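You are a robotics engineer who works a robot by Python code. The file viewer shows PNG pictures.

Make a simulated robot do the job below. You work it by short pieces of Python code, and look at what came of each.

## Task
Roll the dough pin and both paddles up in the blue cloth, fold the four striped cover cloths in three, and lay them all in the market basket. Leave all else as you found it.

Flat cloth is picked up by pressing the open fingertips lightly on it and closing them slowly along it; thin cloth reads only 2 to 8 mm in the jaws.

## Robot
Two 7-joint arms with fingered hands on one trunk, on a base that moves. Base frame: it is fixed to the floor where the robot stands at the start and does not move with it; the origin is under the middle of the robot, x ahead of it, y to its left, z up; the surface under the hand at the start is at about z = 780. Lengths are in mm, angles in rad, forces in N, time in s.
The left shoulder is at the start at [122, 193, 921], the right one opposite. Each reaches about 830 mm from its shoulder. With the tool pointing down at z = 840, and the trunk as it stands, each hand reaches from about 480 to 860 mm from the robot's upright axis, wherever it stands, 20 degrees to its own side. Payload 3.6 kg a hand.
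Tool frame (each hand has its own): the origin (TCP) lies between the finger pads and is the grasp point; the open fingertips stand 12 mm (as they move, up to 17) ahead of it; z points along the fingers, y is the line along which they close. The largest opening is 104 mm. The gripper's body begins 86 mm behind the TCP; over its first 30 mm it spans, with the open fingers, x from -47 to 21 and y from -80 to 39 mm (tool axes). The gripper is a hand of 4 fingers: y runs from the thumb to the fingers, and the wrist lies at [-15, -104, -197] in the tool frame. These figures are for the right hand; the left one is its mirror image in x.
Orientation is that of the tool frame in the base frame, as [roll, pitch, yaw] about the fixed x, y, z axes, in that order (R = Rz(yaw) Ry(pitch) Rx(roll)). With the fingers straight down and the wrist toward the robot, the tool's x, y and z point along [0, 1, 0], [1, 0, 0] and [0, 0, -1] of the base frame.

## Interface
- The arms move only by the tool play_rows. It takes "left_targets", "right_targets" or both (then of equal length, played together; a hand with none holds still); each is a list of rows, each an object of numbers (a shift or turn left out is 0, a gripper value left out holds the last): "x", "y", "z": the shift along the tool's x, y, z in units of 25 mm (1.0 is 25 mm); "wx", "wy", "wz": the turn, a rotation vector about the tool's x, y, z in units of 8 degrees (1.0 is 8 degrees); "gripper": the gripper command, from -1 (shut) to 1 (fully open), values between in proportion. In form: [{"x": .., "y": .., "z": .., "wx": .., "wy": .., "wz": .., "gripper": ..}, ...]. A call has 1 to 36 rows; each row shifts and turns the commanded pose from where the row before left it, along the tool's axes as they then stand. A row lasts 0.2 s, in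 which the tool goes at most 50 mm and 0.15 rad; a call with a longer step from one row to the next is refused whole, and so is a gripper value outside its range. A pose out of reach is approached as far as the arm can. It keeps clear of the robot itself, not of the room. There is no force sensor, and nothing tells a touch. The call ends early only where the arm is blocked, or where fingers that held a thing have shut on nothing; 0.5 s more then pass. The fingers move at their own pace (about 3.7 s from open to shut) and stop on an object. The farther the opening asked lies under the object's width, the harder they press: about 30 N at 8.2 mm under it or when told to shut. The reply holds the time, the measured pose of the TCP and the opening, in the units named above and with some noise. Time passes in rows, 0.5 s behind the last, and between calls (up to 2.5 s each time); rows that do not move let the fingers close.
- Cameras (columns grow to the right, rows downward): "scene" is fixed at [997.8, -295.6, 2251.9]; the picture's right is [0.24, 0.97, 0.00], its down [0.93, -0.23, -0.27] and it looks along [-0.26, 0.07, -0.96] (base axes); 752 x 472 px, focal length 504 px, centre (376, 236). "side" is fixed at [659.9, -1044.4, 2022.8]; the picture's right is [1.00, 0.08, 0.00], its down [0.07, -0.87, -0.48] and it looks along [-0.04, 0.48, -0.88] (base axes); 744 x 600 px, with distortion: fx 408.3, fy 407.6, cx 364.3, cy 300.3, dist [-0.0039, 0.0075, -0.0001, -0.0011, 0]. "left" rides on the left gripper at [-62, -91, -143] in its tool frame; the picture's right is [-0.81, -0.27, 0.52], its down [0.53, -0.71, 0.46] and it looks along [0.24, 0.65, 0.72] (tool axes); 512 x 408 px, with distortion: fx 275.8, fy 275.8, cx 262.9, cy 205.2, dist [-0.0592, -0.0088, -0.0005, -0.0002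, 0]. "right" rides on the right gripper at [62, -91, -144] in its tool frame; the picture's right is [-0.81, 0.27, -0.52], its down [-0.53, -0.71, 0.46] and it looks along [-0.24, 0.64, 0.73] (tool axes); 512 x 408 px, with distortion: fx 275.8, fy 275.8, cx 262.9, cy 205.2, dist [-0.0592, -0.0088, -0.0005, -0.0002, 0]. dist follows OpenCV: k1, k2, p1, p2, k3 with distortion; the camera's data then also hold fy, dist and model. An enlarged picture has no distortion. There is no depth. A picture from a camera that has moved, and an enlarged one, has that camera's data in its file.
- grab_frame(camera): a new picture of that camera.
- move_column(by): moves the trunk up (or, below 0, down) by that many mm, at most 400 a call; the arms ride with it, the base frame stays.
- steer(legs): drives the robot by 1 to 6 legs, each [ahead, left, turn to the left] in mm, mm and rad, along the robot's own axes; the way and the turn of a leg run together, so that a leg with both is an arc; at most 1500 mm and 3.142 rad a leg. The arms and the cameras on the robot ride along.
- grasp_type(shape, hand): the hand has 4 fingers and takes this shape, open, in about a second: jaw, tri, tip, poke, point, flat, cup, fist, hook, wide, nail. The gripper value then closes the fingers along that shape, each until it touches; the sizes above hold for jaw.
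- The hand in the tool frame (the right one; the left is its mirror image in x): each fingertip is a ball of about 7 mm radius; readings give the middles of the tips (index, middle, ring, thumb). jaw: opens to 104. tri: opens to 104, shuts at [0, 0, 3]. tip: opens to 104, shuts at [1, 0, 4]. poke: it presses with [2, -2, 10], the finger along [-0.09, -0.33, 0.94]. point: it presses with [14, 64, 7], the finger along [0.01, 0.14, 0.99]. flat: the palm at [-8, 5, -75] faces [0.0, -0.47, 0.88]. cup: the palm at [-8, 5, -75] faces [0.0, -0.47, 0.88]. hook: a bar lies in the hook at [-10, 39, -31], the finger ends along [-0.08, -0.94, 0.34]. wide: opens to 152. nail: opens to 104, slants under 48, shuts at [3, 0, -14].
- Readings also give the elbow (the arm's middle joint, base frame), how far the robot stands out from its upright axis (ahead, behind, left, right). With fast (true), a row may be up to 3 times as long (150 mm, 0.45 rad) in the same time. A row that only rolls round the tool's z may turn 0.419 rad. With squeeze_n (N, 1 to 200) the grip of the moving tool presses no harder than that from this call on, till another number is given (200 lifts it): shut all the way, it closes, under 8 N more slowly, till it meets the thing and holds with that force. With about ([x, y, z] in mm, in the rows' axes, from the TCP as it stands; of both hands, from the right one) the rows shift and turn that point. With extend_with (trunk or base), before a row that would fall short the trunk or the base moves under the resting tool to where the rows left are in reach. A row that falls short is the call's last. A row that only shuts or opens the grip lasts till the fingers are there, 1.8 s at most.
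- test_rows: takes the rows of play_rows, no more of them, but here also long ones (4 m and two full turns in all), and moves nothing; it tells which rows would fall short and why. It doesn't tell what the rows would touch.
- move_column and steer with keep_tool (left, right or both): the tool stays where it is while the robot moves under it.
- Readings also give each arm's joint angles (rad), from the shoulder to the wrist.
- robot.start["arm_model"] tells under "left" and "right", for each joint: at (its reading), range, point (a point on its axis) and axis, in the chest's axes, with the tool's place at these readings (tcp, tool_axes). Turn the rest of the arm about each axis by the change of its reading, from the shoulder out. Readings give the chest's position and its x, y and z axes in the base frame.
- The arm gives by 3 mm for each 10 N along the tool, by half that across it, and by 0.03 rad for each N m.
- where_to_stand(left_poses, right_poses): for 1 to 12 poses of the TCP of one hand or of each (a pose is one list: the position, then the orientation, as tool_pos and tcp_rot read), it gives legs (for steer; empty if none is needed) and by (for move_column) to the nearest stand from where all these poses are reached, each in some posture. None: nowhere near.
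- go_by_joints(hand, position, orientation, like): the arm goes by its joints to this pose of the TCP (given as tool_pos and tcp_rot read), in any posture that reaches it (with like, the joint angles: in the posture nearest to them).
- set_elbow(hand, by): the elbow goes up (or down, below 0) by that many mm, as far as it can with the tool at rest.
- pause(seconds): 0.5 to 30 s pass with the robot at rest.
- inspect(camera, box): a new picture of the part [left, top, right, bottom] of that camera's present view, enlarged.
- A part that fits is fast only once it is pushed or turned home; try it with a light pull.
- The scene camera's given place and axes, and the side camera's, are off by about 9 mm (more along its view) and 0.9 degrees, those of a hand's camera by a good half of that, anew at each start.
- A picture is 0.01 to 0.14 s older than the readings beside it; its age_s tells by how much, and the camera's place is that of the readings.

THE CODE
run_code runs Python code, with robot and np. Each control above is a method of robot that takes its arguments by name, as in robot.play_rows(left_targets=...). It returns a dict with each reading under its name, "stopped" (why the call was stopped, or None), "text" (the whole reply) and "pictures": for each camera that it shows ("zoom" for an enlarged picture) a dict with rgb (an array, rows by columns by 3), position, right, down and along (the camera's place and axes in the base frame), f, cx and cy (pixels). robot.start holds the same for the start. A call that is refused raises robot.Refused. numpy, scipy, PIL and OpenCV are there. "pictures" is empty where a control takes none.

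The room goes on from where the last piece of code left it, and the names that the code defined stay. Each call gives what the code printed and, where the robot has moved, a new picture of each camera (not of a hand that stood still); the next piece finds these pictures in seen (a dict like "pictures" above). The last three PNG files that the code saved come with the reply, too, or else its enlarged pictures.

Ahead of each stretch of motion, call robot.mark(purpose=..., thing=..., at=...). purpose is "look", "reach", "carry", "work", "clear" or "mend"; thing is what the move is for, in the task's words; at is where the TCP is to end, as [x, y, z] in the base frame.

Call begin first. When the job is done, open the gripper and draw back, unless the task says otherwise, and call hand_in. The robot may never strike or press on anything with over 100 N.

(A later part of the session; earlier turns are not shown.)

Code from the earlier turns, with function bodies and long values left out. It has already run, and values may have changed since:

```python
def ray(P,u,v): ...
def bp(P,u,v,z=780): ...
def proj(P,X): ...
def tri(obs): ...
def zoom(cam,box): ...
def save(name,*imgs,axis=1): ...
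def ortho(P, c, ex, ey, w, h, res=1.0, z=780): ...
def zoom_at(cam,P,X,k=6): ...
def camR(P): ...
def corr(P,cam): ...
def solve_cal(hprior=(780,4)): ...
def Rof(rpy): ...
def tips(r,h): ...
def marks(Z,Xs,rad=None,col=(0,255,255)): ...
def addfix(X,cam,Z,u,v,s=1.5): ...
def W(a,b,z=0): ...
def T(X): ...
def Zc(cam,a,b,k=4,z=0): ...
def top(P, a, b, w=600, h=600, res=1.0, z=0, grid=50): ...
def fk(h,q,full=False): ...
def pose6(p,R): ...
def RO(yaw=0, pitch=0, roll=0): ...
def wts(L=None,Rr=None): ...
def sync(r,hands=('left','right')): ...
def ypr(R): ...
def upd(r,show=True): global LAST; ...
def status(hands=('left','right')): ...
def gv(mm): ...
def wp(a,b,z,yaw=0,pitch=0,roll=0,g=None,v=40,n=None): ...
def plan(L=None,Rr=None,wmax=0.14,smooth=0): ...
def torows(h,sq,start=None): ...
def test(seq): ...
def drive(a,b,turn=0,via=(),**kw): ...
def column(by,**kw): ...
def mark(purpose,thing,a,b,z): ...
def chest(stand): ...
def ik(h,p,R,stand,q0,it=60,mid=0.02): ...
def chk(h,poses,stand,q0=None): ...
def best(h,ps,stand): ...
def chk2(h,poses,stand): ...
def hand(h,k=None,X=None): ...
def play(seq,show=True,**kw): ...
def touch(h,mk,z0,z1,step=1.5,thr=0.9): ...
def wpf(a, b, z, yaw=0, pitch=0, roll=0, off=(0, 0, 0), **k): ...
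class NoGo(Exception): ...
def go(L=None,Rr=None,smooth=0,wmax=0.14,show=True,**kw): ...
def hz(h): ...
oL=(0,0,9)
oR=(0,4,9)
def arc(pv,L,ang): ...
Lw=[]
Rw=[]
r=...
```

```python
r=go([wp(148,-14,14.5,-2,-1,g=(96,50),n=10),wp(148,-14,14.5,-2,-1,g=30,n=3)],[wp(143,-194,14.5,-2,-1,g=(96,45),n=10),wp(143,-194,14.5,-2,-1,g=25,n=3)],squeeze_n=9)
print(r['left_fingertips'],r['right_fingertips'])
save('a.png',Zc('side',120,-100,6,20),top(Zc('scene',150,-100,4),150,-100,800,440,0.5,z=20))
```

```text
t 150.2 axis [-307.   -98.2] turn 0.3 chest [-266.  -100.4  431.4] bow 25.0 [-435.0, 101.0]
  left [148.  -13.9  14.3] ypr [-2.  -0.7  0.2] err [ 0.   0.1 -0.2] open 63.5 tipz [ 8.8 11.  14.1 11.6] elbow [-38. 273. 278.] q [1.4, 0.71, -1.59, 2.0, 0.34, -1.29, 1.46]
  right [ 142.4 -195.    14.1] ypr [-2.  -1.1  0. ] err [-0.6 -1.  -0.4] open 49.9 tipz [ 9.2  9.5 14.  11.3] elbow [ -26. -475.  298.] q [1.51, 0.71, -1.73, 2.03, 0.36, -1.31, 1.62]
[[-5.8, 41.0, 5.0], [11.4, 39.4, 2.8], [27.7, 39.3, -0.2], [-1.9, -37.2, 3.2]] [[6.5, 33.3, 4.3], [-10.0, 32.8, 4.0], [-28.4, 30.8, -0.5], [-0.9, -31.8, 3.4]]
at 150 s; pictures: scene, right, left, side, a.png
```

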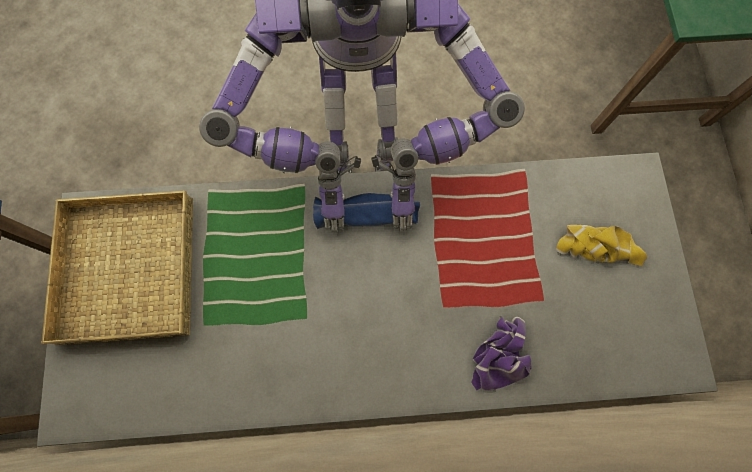

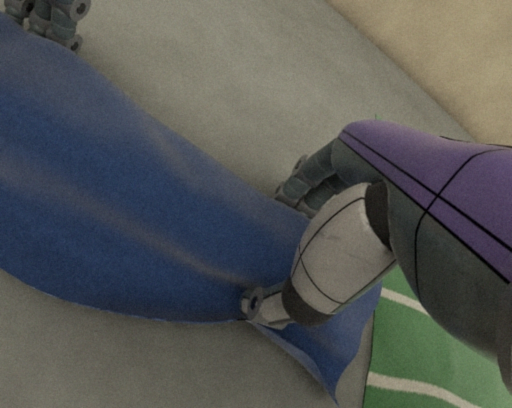

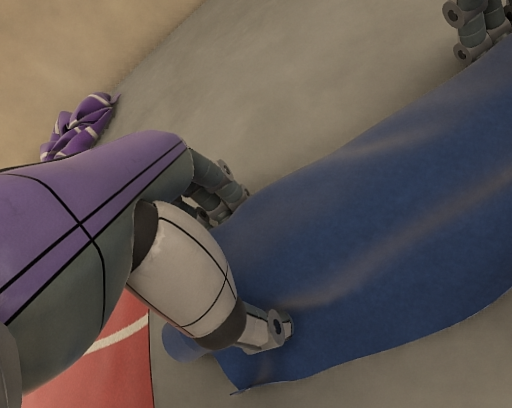

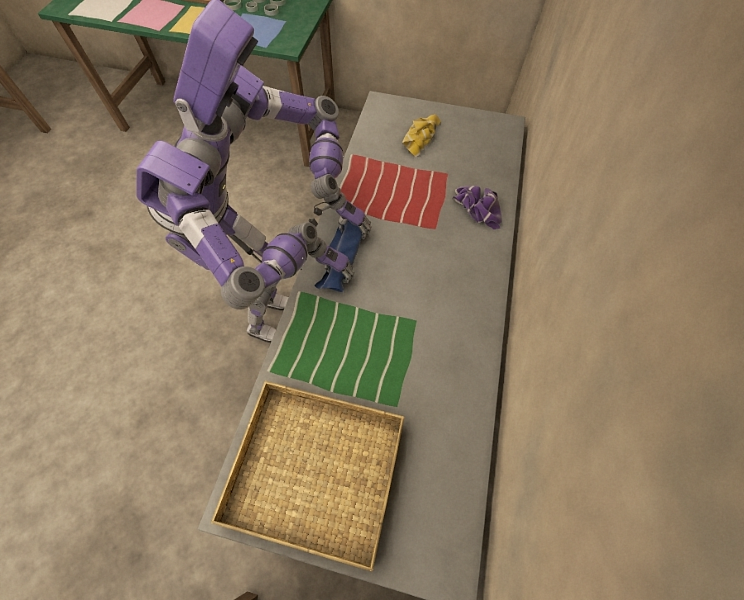

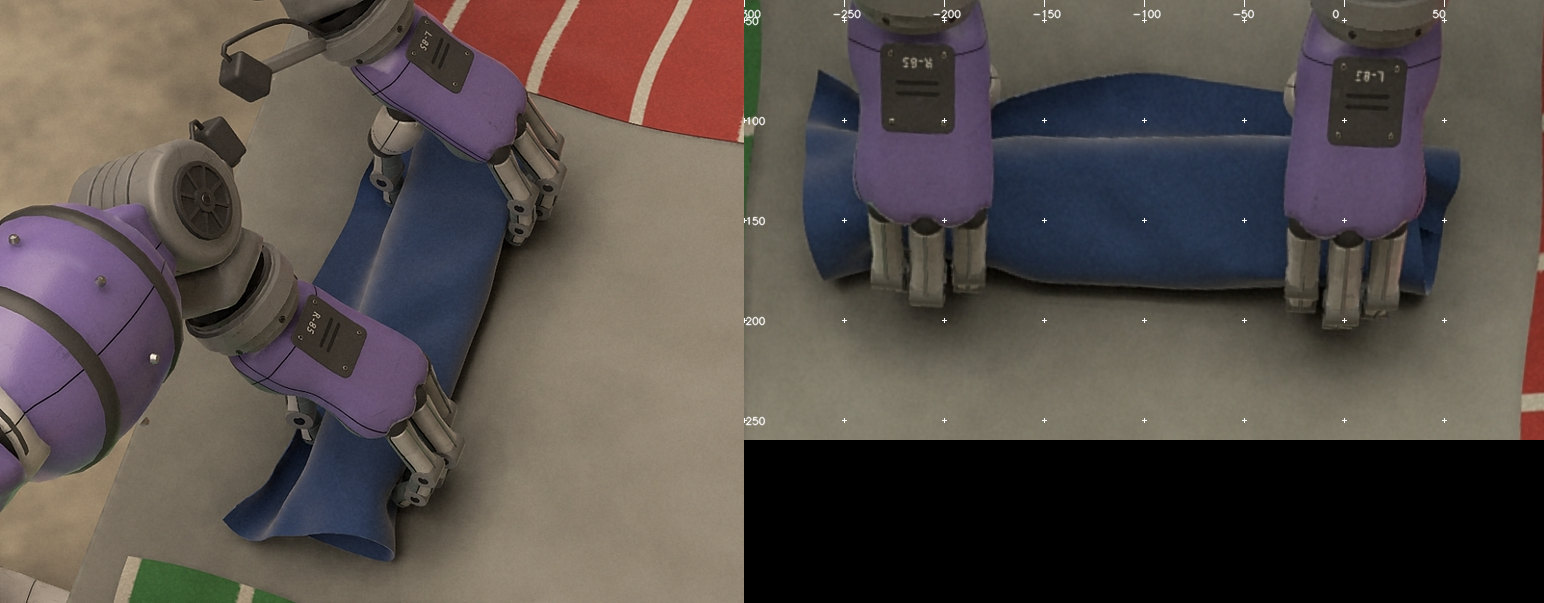

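```python
mark('work','blue cloth',135,-103,13)
r=go([wp(150,-14,19,-2,0,g=104,n=5),wp(163,-14,22,-2,1,v=7)],[wp(146,-194,19,-2,0,g=104,n=5),wp(163,-194,22,-2,1,v=7)],squeeze_n=200)
Lc=hand('left'); Rc=hand('right')
save('a.png',Zc('side',120,-100,6,20),top(Zc('scene',150,-100,4),150,-100,800,440,0.5,z=20))
save('b.png',top(Lc,110,-100,800,240,0.5,z=3),top(Rc,110,-100,800,240,0.5,z=3),axis=0)
```

```text
t 152.4 axis [-307.   -98.2] turn 0.3 chest [-266.1 -100.5  431.7] bow 24.9 [-435.0, 101.0]
  left [163.3 -14.   22.1] ypr [-2.   0.8  0.1] err [ 0.3 -0.   0.1] open 103.8 tipz [20.5 19.1 21.8 18.7] elbow [-35. 272. 281.] q [1.42, 0.7, -1.58, 1.98, 0.34, -1.27, 1.45]
  right [ 163.3 -194.9   22.1] ypr [-2.1  1.  -0.1] err [ 0.3 -0.9  0.1] open 95.4 tipz [20.4 18.9 23.1 20.5] elbow [ -20. -472.  303.] q [1.54, 0.7, -1.73, 1.99, 0.35, -1.29, 1.61]
at 152 s; pictures: scene, right, left, side, a.png, b.png
```

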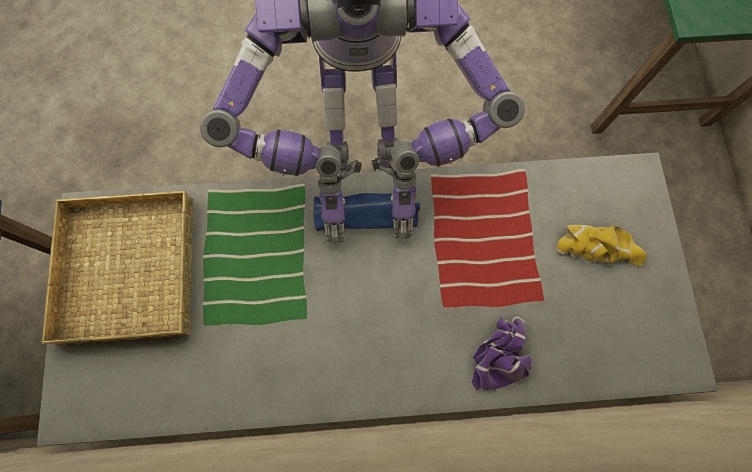

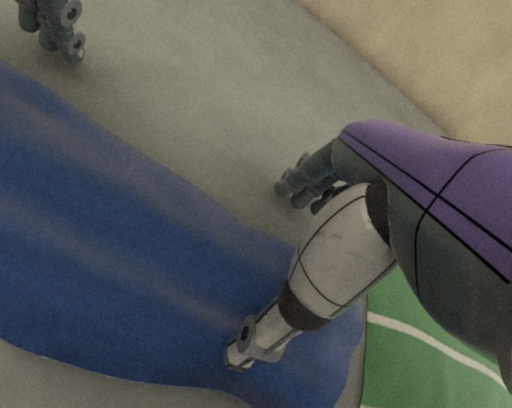

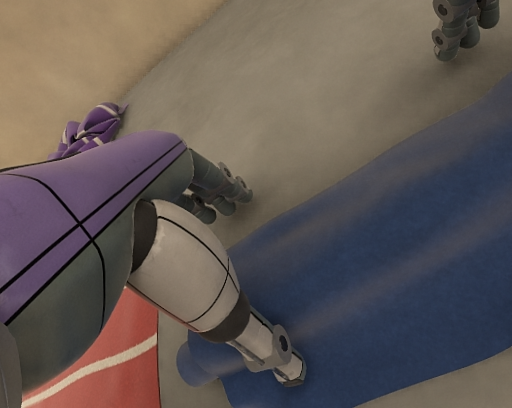

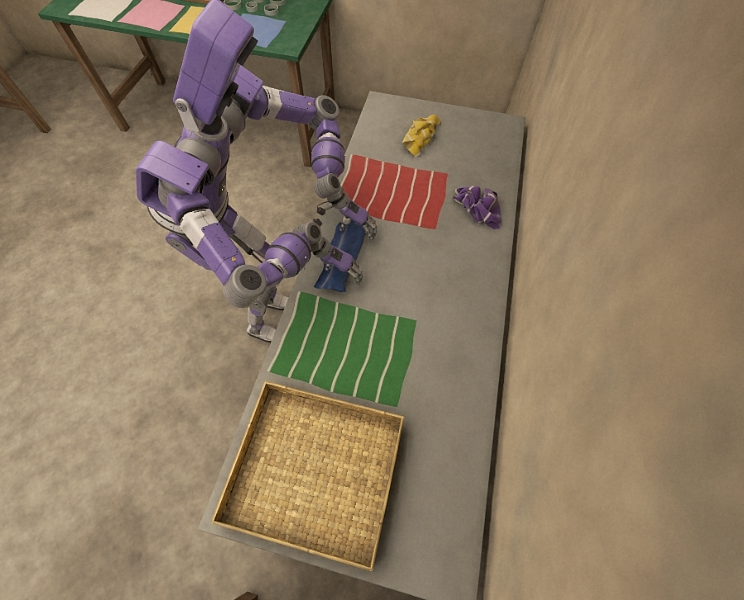

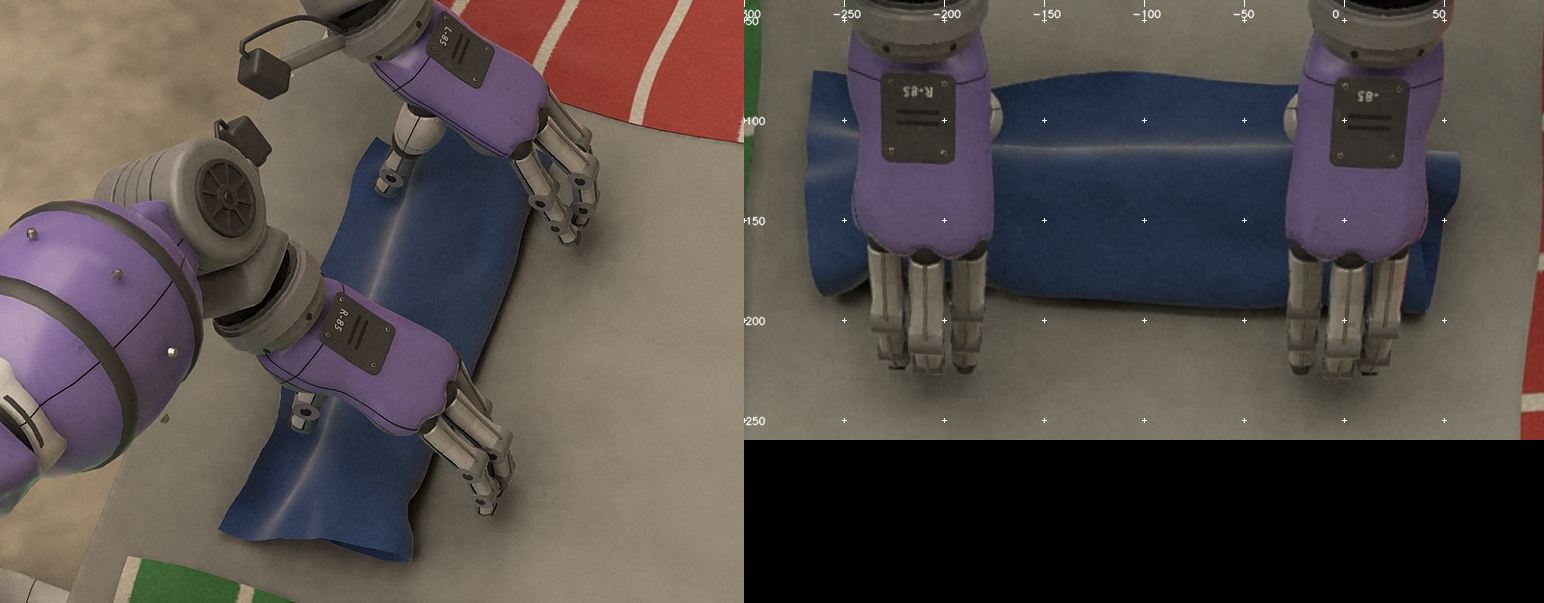

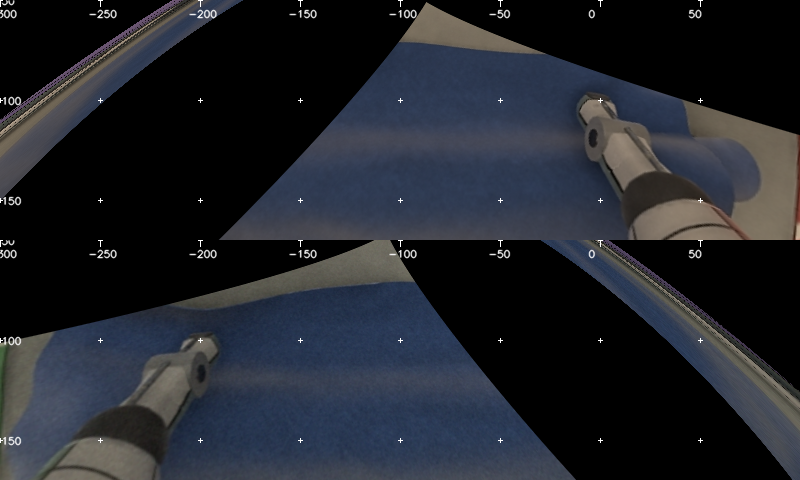

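```python
r=go([wp(163,-14,10,-2,2.5,v=4),wp(133,-14,10,-2,2.5,v=4)],[wp(163,-194,10,-2,2.5,v=4),wp(126,-194,10,-2,2.5,v=4)])
print(r['left_fingertips'],r['right_fingertips'])
Lc=hand('left'); Rc=hand('right')
save('a.png',Zc('side',120,-100,6,20),top(Zc('scene',130,-100,4),130,-100,800,440,0.5,z=20))
save('b.png',top(Lc,90,-100,800,240,0.5,z=3),top(Rc,90,-100,800,240,0.5,z=3),axis=0)
```

```text
t 157.5 axis [-307.   -98.2] turn 0.3 chest [-266.  -100.4  430.8] bow 25.0 [-435.0, 101.0]
  left [133.1 -13.6  10.8] ypr [-2.   2.3  0. ] err [0.1 0.4 0.8] open 103.8 tipz [10.8  9.5 12.1  6. ] elbow [-47. 278. 270.] q [1.37, 0.73, -1.62, 2.07, 0.22, -1.31, 1.52]
  right [ 126.1 -194.5   11.3] ypr [-2.2  2.3 -0.2] err [ 0.1 -0.5  1.3] open 92.2 tipz [11.   9.4 13.7  6.5] elbow [ -31. -478.  290.] q [1.48, 0.72, -1.77, 2.09, 0.23, -1.36, 1.7]
[[-5.8, 59.1, 2.4], [11.0, 60.4, 3.8], [27.9, 60.8, 1.2], [1.0, -58.9, 2.4]] [[5.7, 58.8, 2.7], [-10.8, 59.1, 4.3], [-28.4, 59.3, 0.1], [0.3, -54.1, 2.6]]
at 158 s; pictures: scene, right, left, side, a.png, b.png
```

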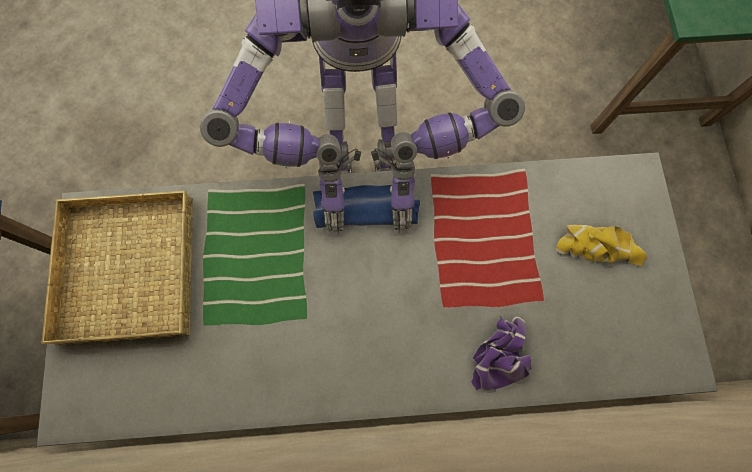

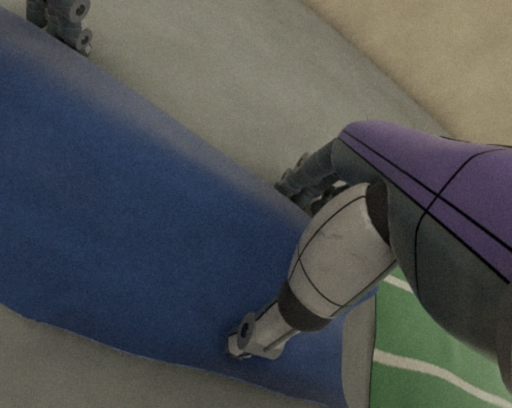

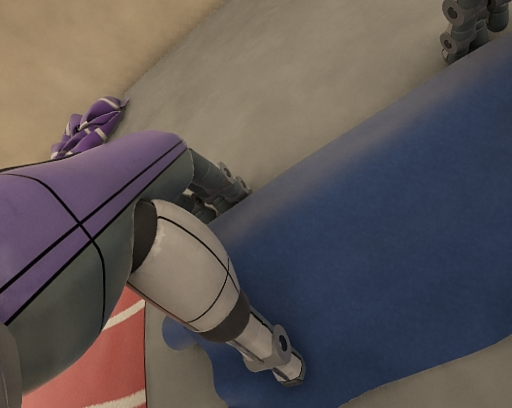

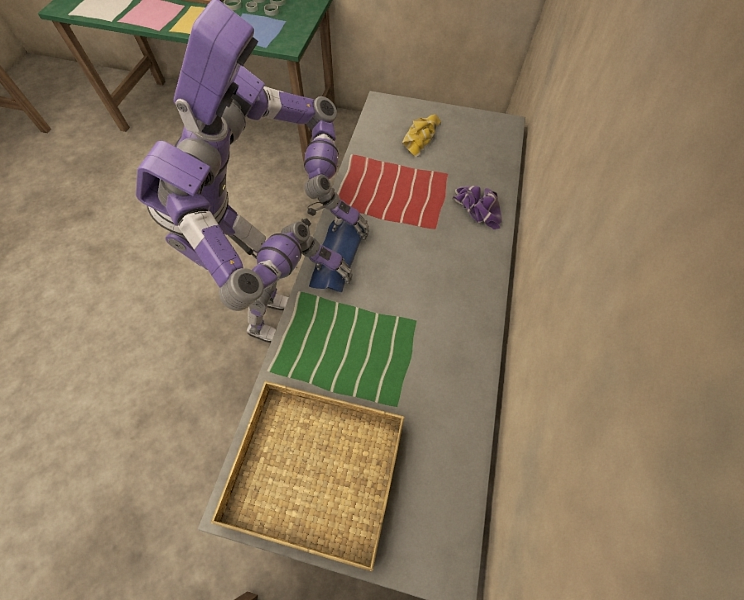

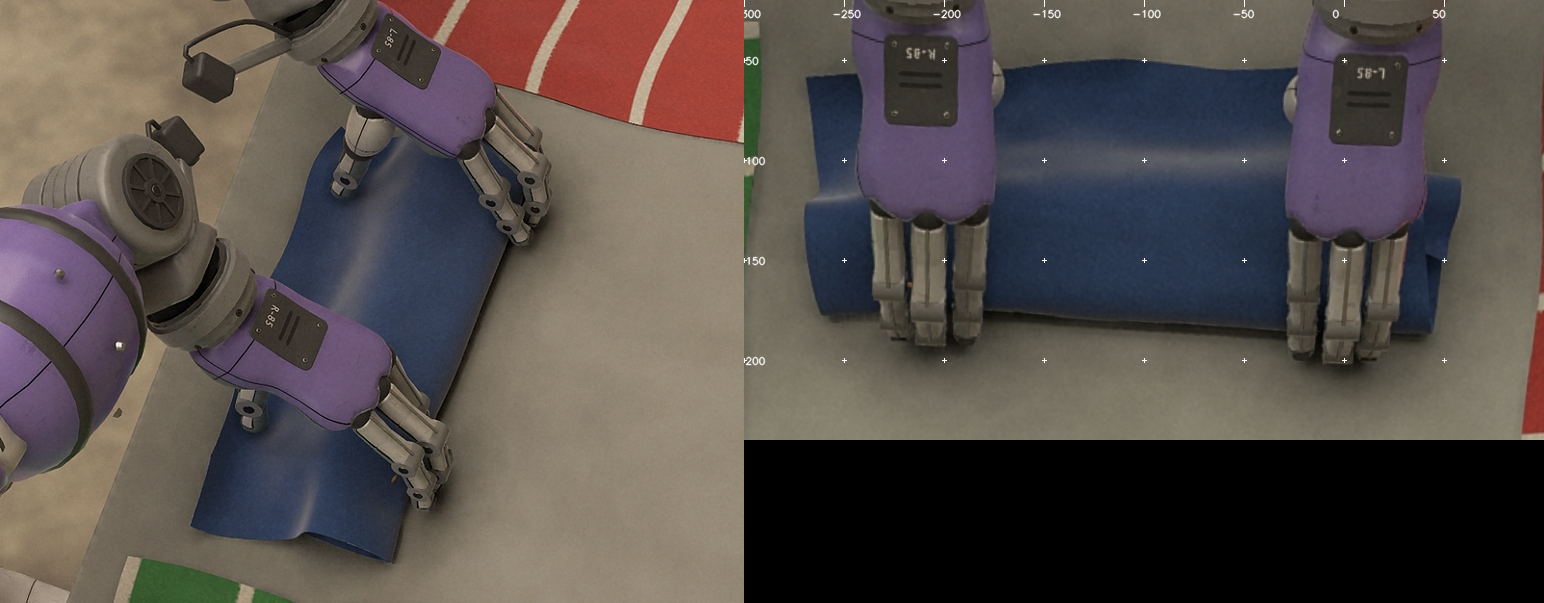

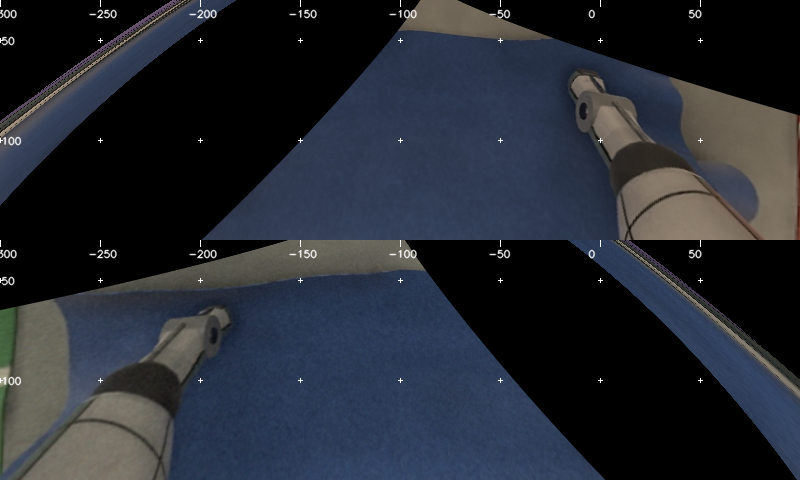

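```python
mark('reach','blue cloth roll',146,-103,17)
r=go([wp(134,-14,20,-2,0,v=10),wp(148,-14,40,-2,-3,g=84,v=10,n=3),wp(149,-14,17,-2,-3,v=5)],[wp(127,-194,20,-2,0,v=10),wp(146,-194,40,-2,-3,g=76,v=10,n=3),wp(146,-194,17,-2,-3,v=5)],smooth=1)
i1=Zc('side',120,-100,6,20)
r=go([wp(146,-14,16.5,-2,-3.5,g=(80,55),n=5),wp(146,-14,16.5,-2,-3.5,g=30,n=3)],[wp(141,-194,16,-2,-3.5,g=(72,45),n=5),wp(141,-194,16,-2,-3.5,g=25,n=3)],squeeze_n=10)
print(r['left_fingertips'],r['right_fingertips'])
save('a.png',i1,Zc('side',120,-100,6,20))
save('b.png',top(Zc('scene',130,-100,4),130,-100,800,440,0.5,z=20))
```

```text
t 160.0 axis [-307.   -98.2] turn 0.3 chest [-266.1 -100.5  431.5] bow 24.9 [-435.0, 101.0]
  left [149.  -13.7  16.7] ypr [-1.9 -3.2  0.2] err [-0.   0.3 -0.3] open 82.4 tipz [ 9.9 10.2 13.2 16.7] elbow [-35. 272. 279.] q [1.41, 0.7, -1.57, 1.99, 0.41, -1.29, 1.42]
  right [ 146.  -194.    17.3] ypr [-2.2 -2.7  0.2] err [ 0.  -0.   0.3] open 75.4 tipz [11.  12.  14.8 16.7] elbow [ -21. -473.  304.] q [1.54, 0.71, -1.73, 2.01, 0.42, -1.29, 1.61]
t 162.4 axis [-307.   -98.2] turn 0.3 chest [-266.1 -100.5  431.5] bow 25.0 [-435.0, 101.0]
  left [146.2 -13.5  16.3] ypr [-2.  -3.6  0.3] err [ 0.2  0.5 -0.2] open 61.8 tipz [ 9.8 10.4 14.  16.2] elbow [-36. 272. 279.] q [1.41, 0.7, -1.57, 1.99, 0.41, -1.3, 1.42]
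  right [ 141.  -194.1   15.6] ypr [-2.2 -3.2  0.1] err [-0.  -0.1 -0.4] open 47.8 tipz [10.1 10.  13.5 15.2] elbow [ -22. -474.  303.] q [1.53, 0.71, -1.73, 2.02, 0.42, -1.3, 1.61]
[[-6.3, 33.8, 4.4], [11.1, 34.5, 3.8], [27.4, 33.6, 0.3], [-0.5, -44.8, 2.9]] [[6.8, 28.2, 4.0], [-10.5, 27.7, 4.0], [-27.8, 25.6, 0.6], [-0.2, -37.9, 2.5]]
at 163 s; pictures: scene, right, left, side, a.png, b.png
```

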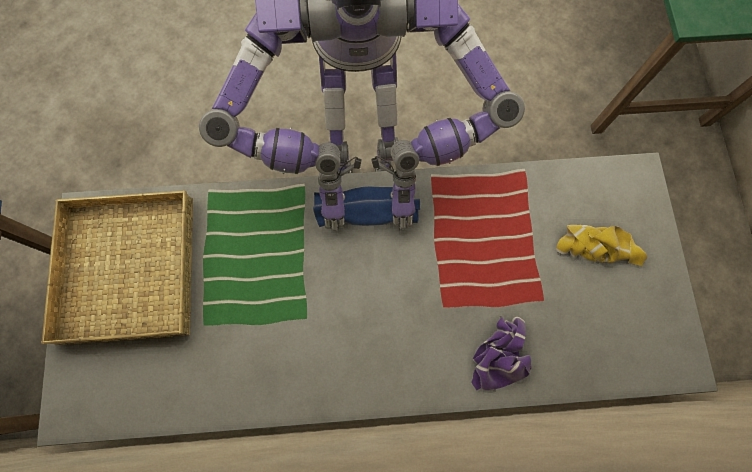

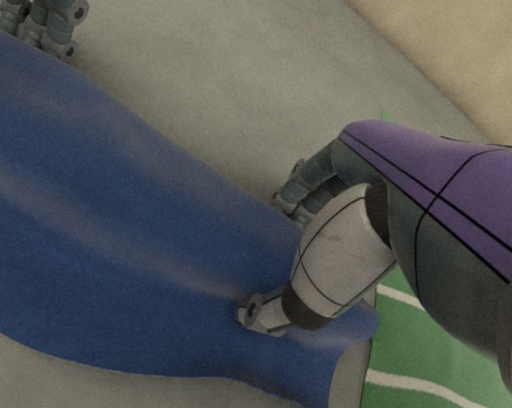

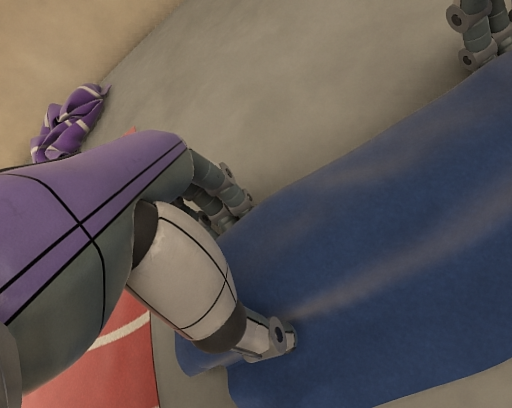

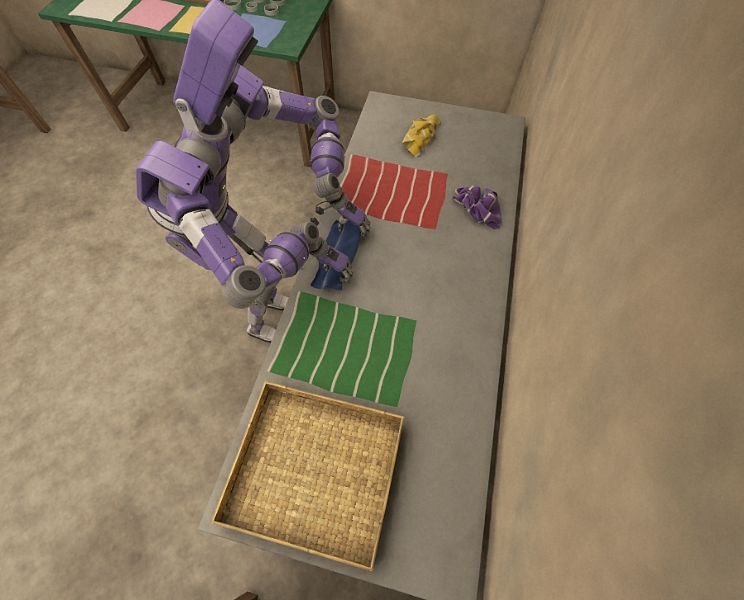

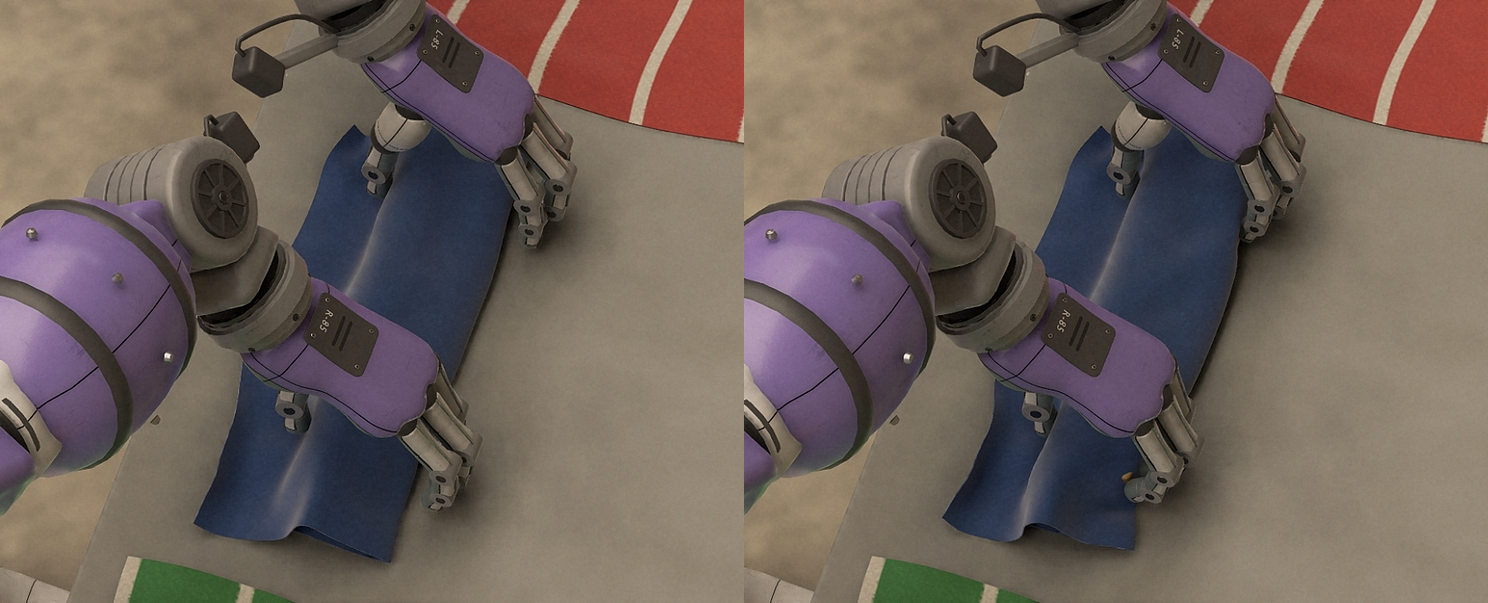

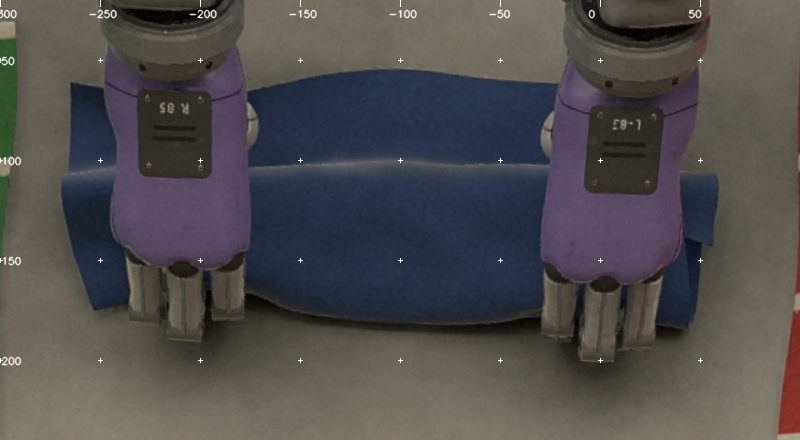

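```python
mark('work','blue cloth roll',530,-450,17)
r=go([wp(148,-14,32,-2,-2,v=5)],[wp(143,-194,31.5,-2,-2,v=5)])
print(r['left_fingertips'],r['right_fingertips'])
if r['left_opening']>50 and r['right_opening']>38:
    r=go([wp(175,-14,60,-1,10,v=12),wp(260,-14,78,0,28,v=20)],[wp(171,-194,59.5,-1,10,v=12),wp(261,-194,77.5,0,28,v=20)],smooth=2,wmax=0.08)
    print(r['left_fingertips'],r['right_fingertips'])
save('a.png',hand('right'),hand('left'),Zc('side',240,-100,6,60))
```

```text
t 164.2 axis [-307.   -98.2] turn 0.3 chest [-266.  -100.4  431.5] bow 25.0 [-435.0, 101.0]
  left [148.  -13.6  31.7] ypr [-1.9 -2.2  0.2] err [-0.   0.4 -0.3] open 62.1 tipz [26.  26.6 30.2 30.1] elbow [-35. 275. 283.] q [1.42, 0.72, -1.55, 2.03, 0.41, -1.33, 1.42]
  right [ 142.7 -194.6   31.2] ypr [-2.  -2.1  0.1] err [-0.3 -0.6 -0.3] open 47.3 tipz [26.2 26.2 30.  29.3] elbow [ -22. -477.  308.] q [1.55, 0.72, -1.72, 2.06, 0.42, -1.33, 1.6]
[[-6.3, 33.8, 4.4], [11.1, 34.5, 3.8], [27.4, 33.6, 0.3], [-0.8, -44.5, 3.3]] [[6.8, 28.2, 4.0], [-10.5, 27.7, 4.0], [-27.2, 26.0, 0.2], [0.5, -37.4, 3.3]]
t 166.6 axis [-307.   -98.2] turn 0.3 chest [-266.  -100.5  431.2] bow 25.0 [-435.0, 101.0]
  left [259.9 -14.1  77.5] ypr [ 0.1 28.2  0. ] err [-0.1 -0.1 -0.5] open 61.8 tipz [89.6 90.5 93.1 54.5] elbow [-31. 260. 273.] q [1.4, 0.66, -1.57, 1.88, -0.18, -1.22, 1.63]
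  right [ 260.5 -194.7   77.7] ypr [-0.2 28.   0.1] err [-0.5 -0.7  0.2] open 36.8 tipz [86.5 84.7 88.7 60.6] elbow [ -16. -466.  302.] q [1.54, 0.68, -1.74, 1.89, -0.14, -1.23, 1.75]
[[-6.3, 33.8, 4.4], [11.1, 34.5, 3.8], [27.4, 33.6, 0.3], [-0.7, -44.1, 2.4]] [[6.2, 26.9, 4.3], [-11.2, 20.5, 2.9], [-27.2, 24.2, 0.4], [-0.7, -31.1, 2.8]]
at 167 s; pictures: scene, right, left, side, a.png
```

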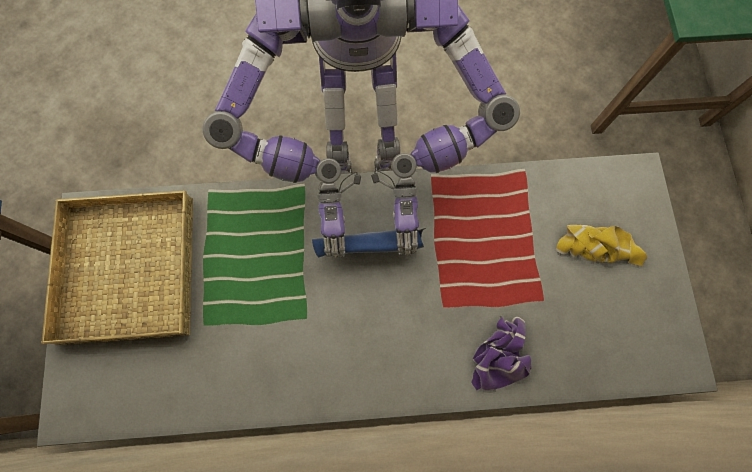

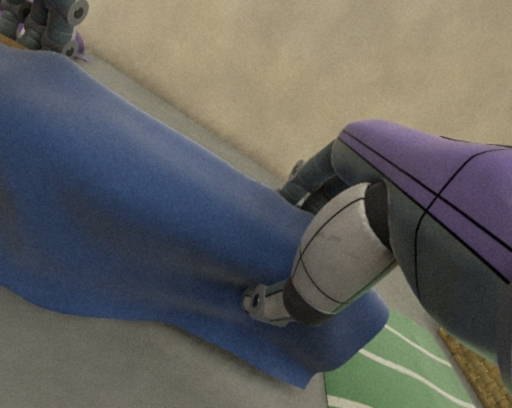

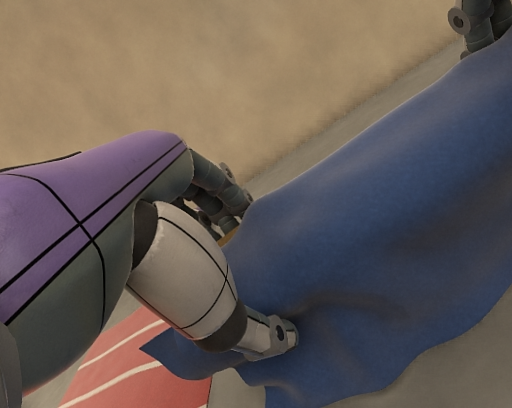

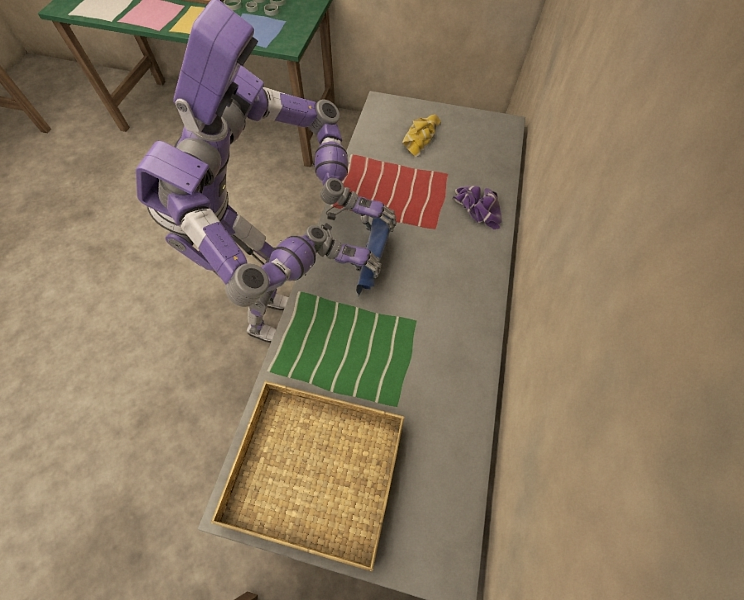

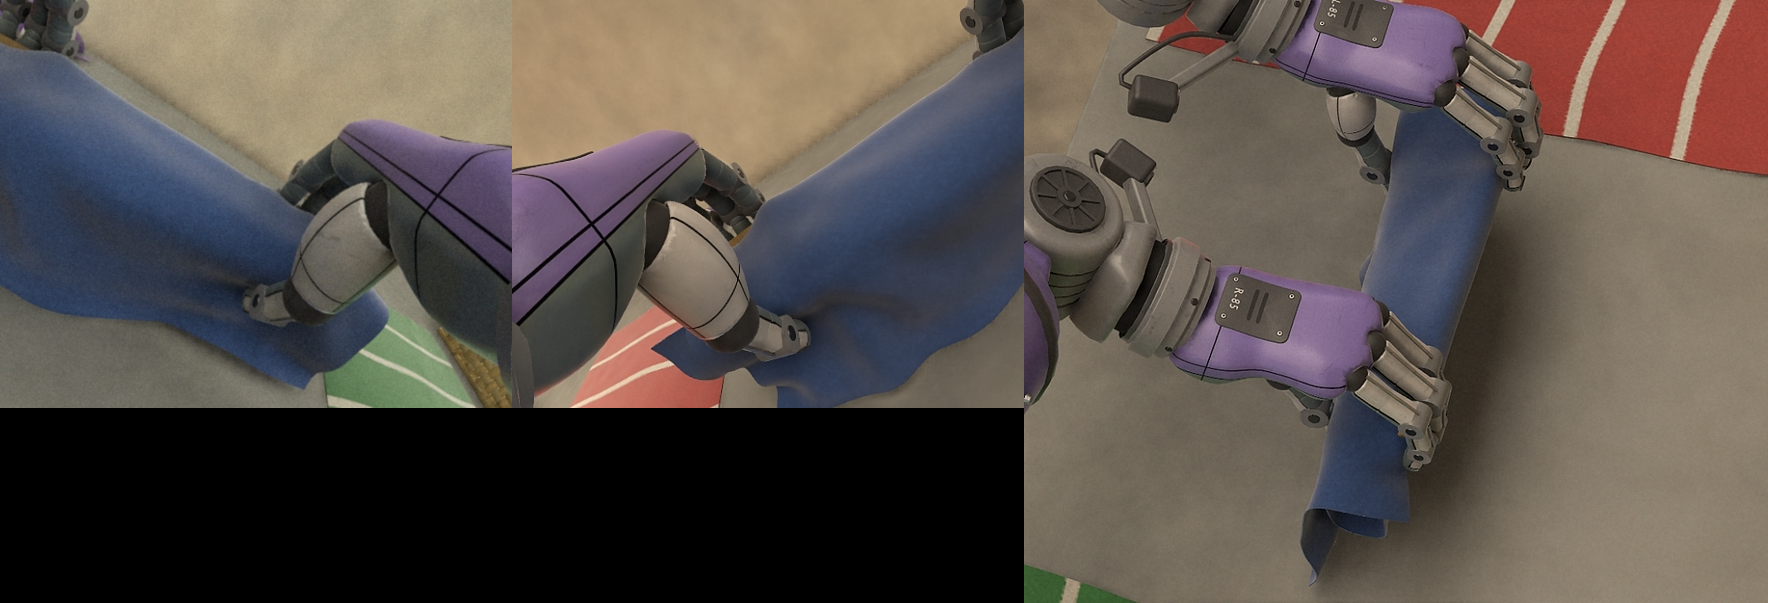

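```python
save('a.png',corr(zoom('right',[0,0,120,96]),'right'),corr(zoom('left',[170,160,290,256]),'left'),corr(zoom('left',[412,0,512,80]),'left'))
save('b.png',Zc('scene',270,-100,6,70),Zc('side',260,-200,6,60))
```

```text
at 167 s; pictures: a.png, b.png
```

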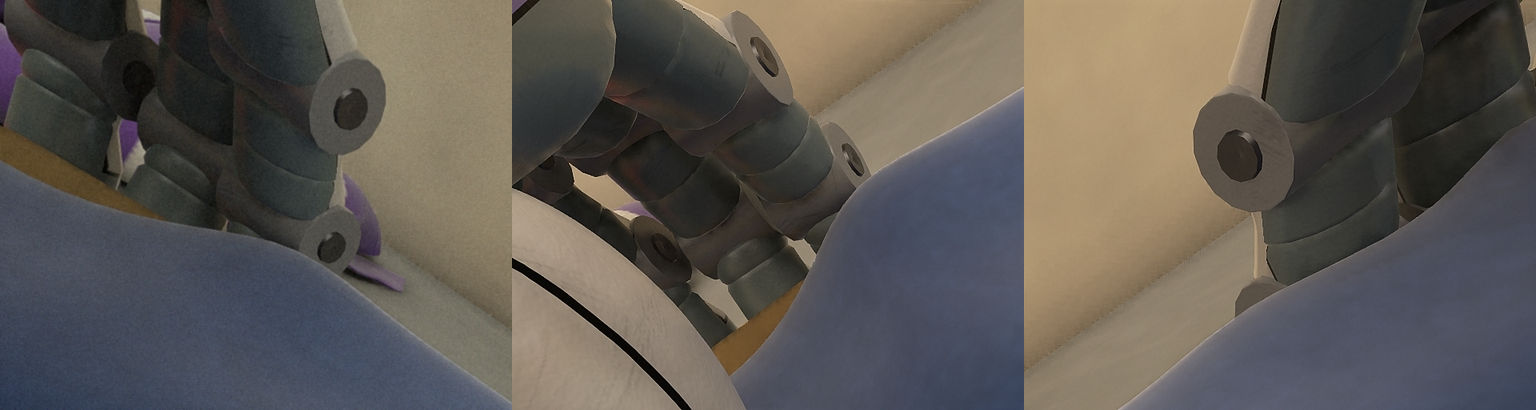

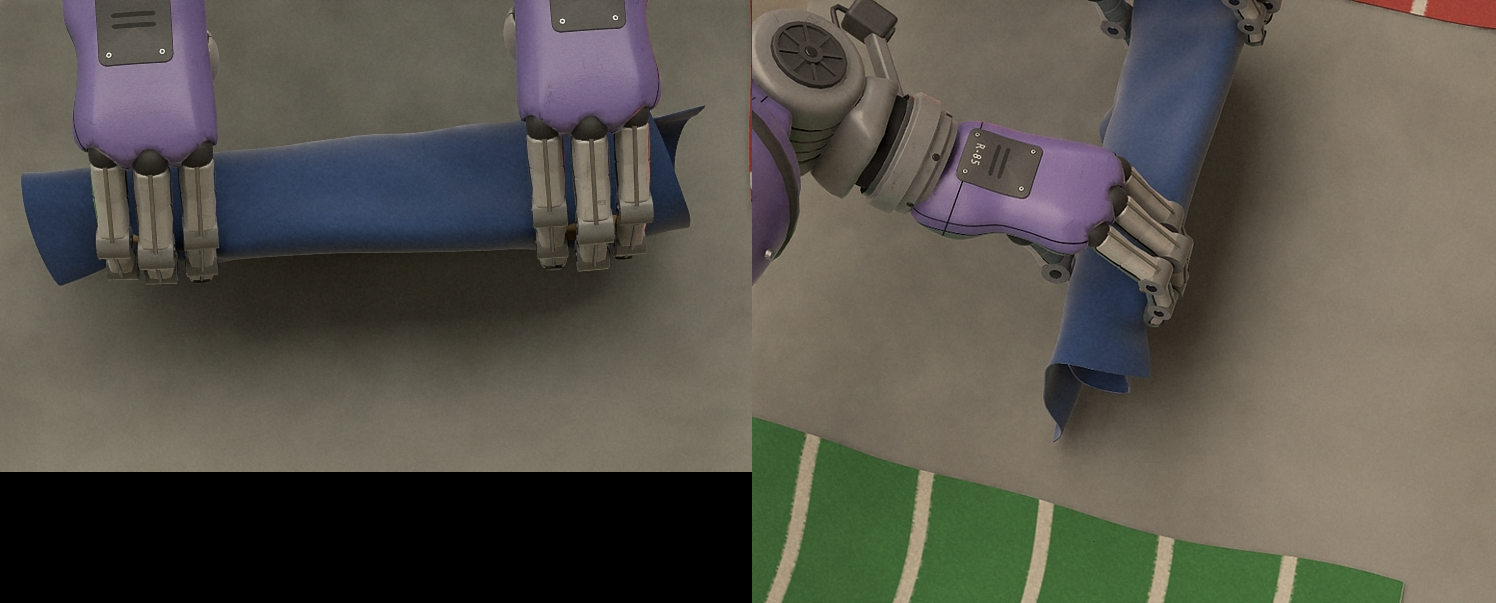

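```python
r=go([wp(300,-14,84,0,28,v=14),wp(432,-14,84,0,28,v=28)],[wp(301,-194,84,0,28,v=14),wp(433,-194,84,0,28,v=28)],smooth=2)
print(r['left_fingertips'],r['right_fingertips'])
if r['left_opening']>45 and r['right_opening']>28:
    r=drive(-172,-445,0)
    print(r['left_fingertips'],r['right_fingertips'])
save('a.png',hand('right'),hand('left'),Zc('side',560,-450,5,60))
```

```text
t 169.5 axis [-307.   -98.2] turn 0.3 chest [-265.7 -100.3  431.1] bow 25.0 [-435.0, 101.0]
  left [432.6 -13.3  84. ] ypr [-0.  28.1  0. ] err [0.6 0.7 0. ] open 61.8 tipz [96.  96.9 99.6 61.1] elbow [ 29. 169. 298.] q [1.58, 0.34, -1.53, 1.06, 0.03, -0.72, 1.51]
  right [ 433.  -193.9   84.4] ypr [-0.1 27.9  0.2] err [0.  0.1 0.4] open 37.1 tipz [92.9 91.4 93.7 68. ] elbow [  35. -374.  315.] q [1.65, 0.36, -1.67, 1.07, 0.07, -0.71, 1.61]
[[-6.3, 33.8, 4.4], [11.1, 34.5, 3.8], [27.4, 33.6, 0.3], [-0.7, -44.1, 2.4]] [[7.4, 26.2, 4.3], [-11.2, 20.5, 2.9], [-27.0, 19.9, -0.1], [-0.6, -29.3, 3.0]]
t 182.6 axis [-173.9 -445.8] turn -0.1 chest [-129.  -446.6  431.1] bow 25.0 [-435.0, 101.0]
  left [ 568.5 -359.6   83.4] ypr [-0.  28.1  0.1] err [0. 0. 0.] open 61.8 tipz [95.4 96.3 99.  60.5] elbow [ 164. -176.  298.] q [1.58, 0.34, -1.53, 1.06, 0.03, -0.72, 1.51]
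  right [ 569.4 -540.2   83.6] ypr [-0.1 28.   0.2] err [0. 0. 0.] open 37.1 tipz [92.1 90.6 92.7 67.2] elbow [ 171. -721.  314.] q [1.65, 0.36, -1.67, 1.07, 0.07, -0.71, 1.62]
[[-6.3, 33.8, 4.4], [11.1, 34.5, 3.8], [27.4, 33.6, 0.3], [-0.7, -44.1, 2.4]] [[7.4, 26.2, 4.3], [-11.2, 20.5, 2.9], [-28.5, 20.2, 0.3], [-0.6, -29.3, 3.0]]
at 183 s; pictures: scene, right, left, side, a.png
```

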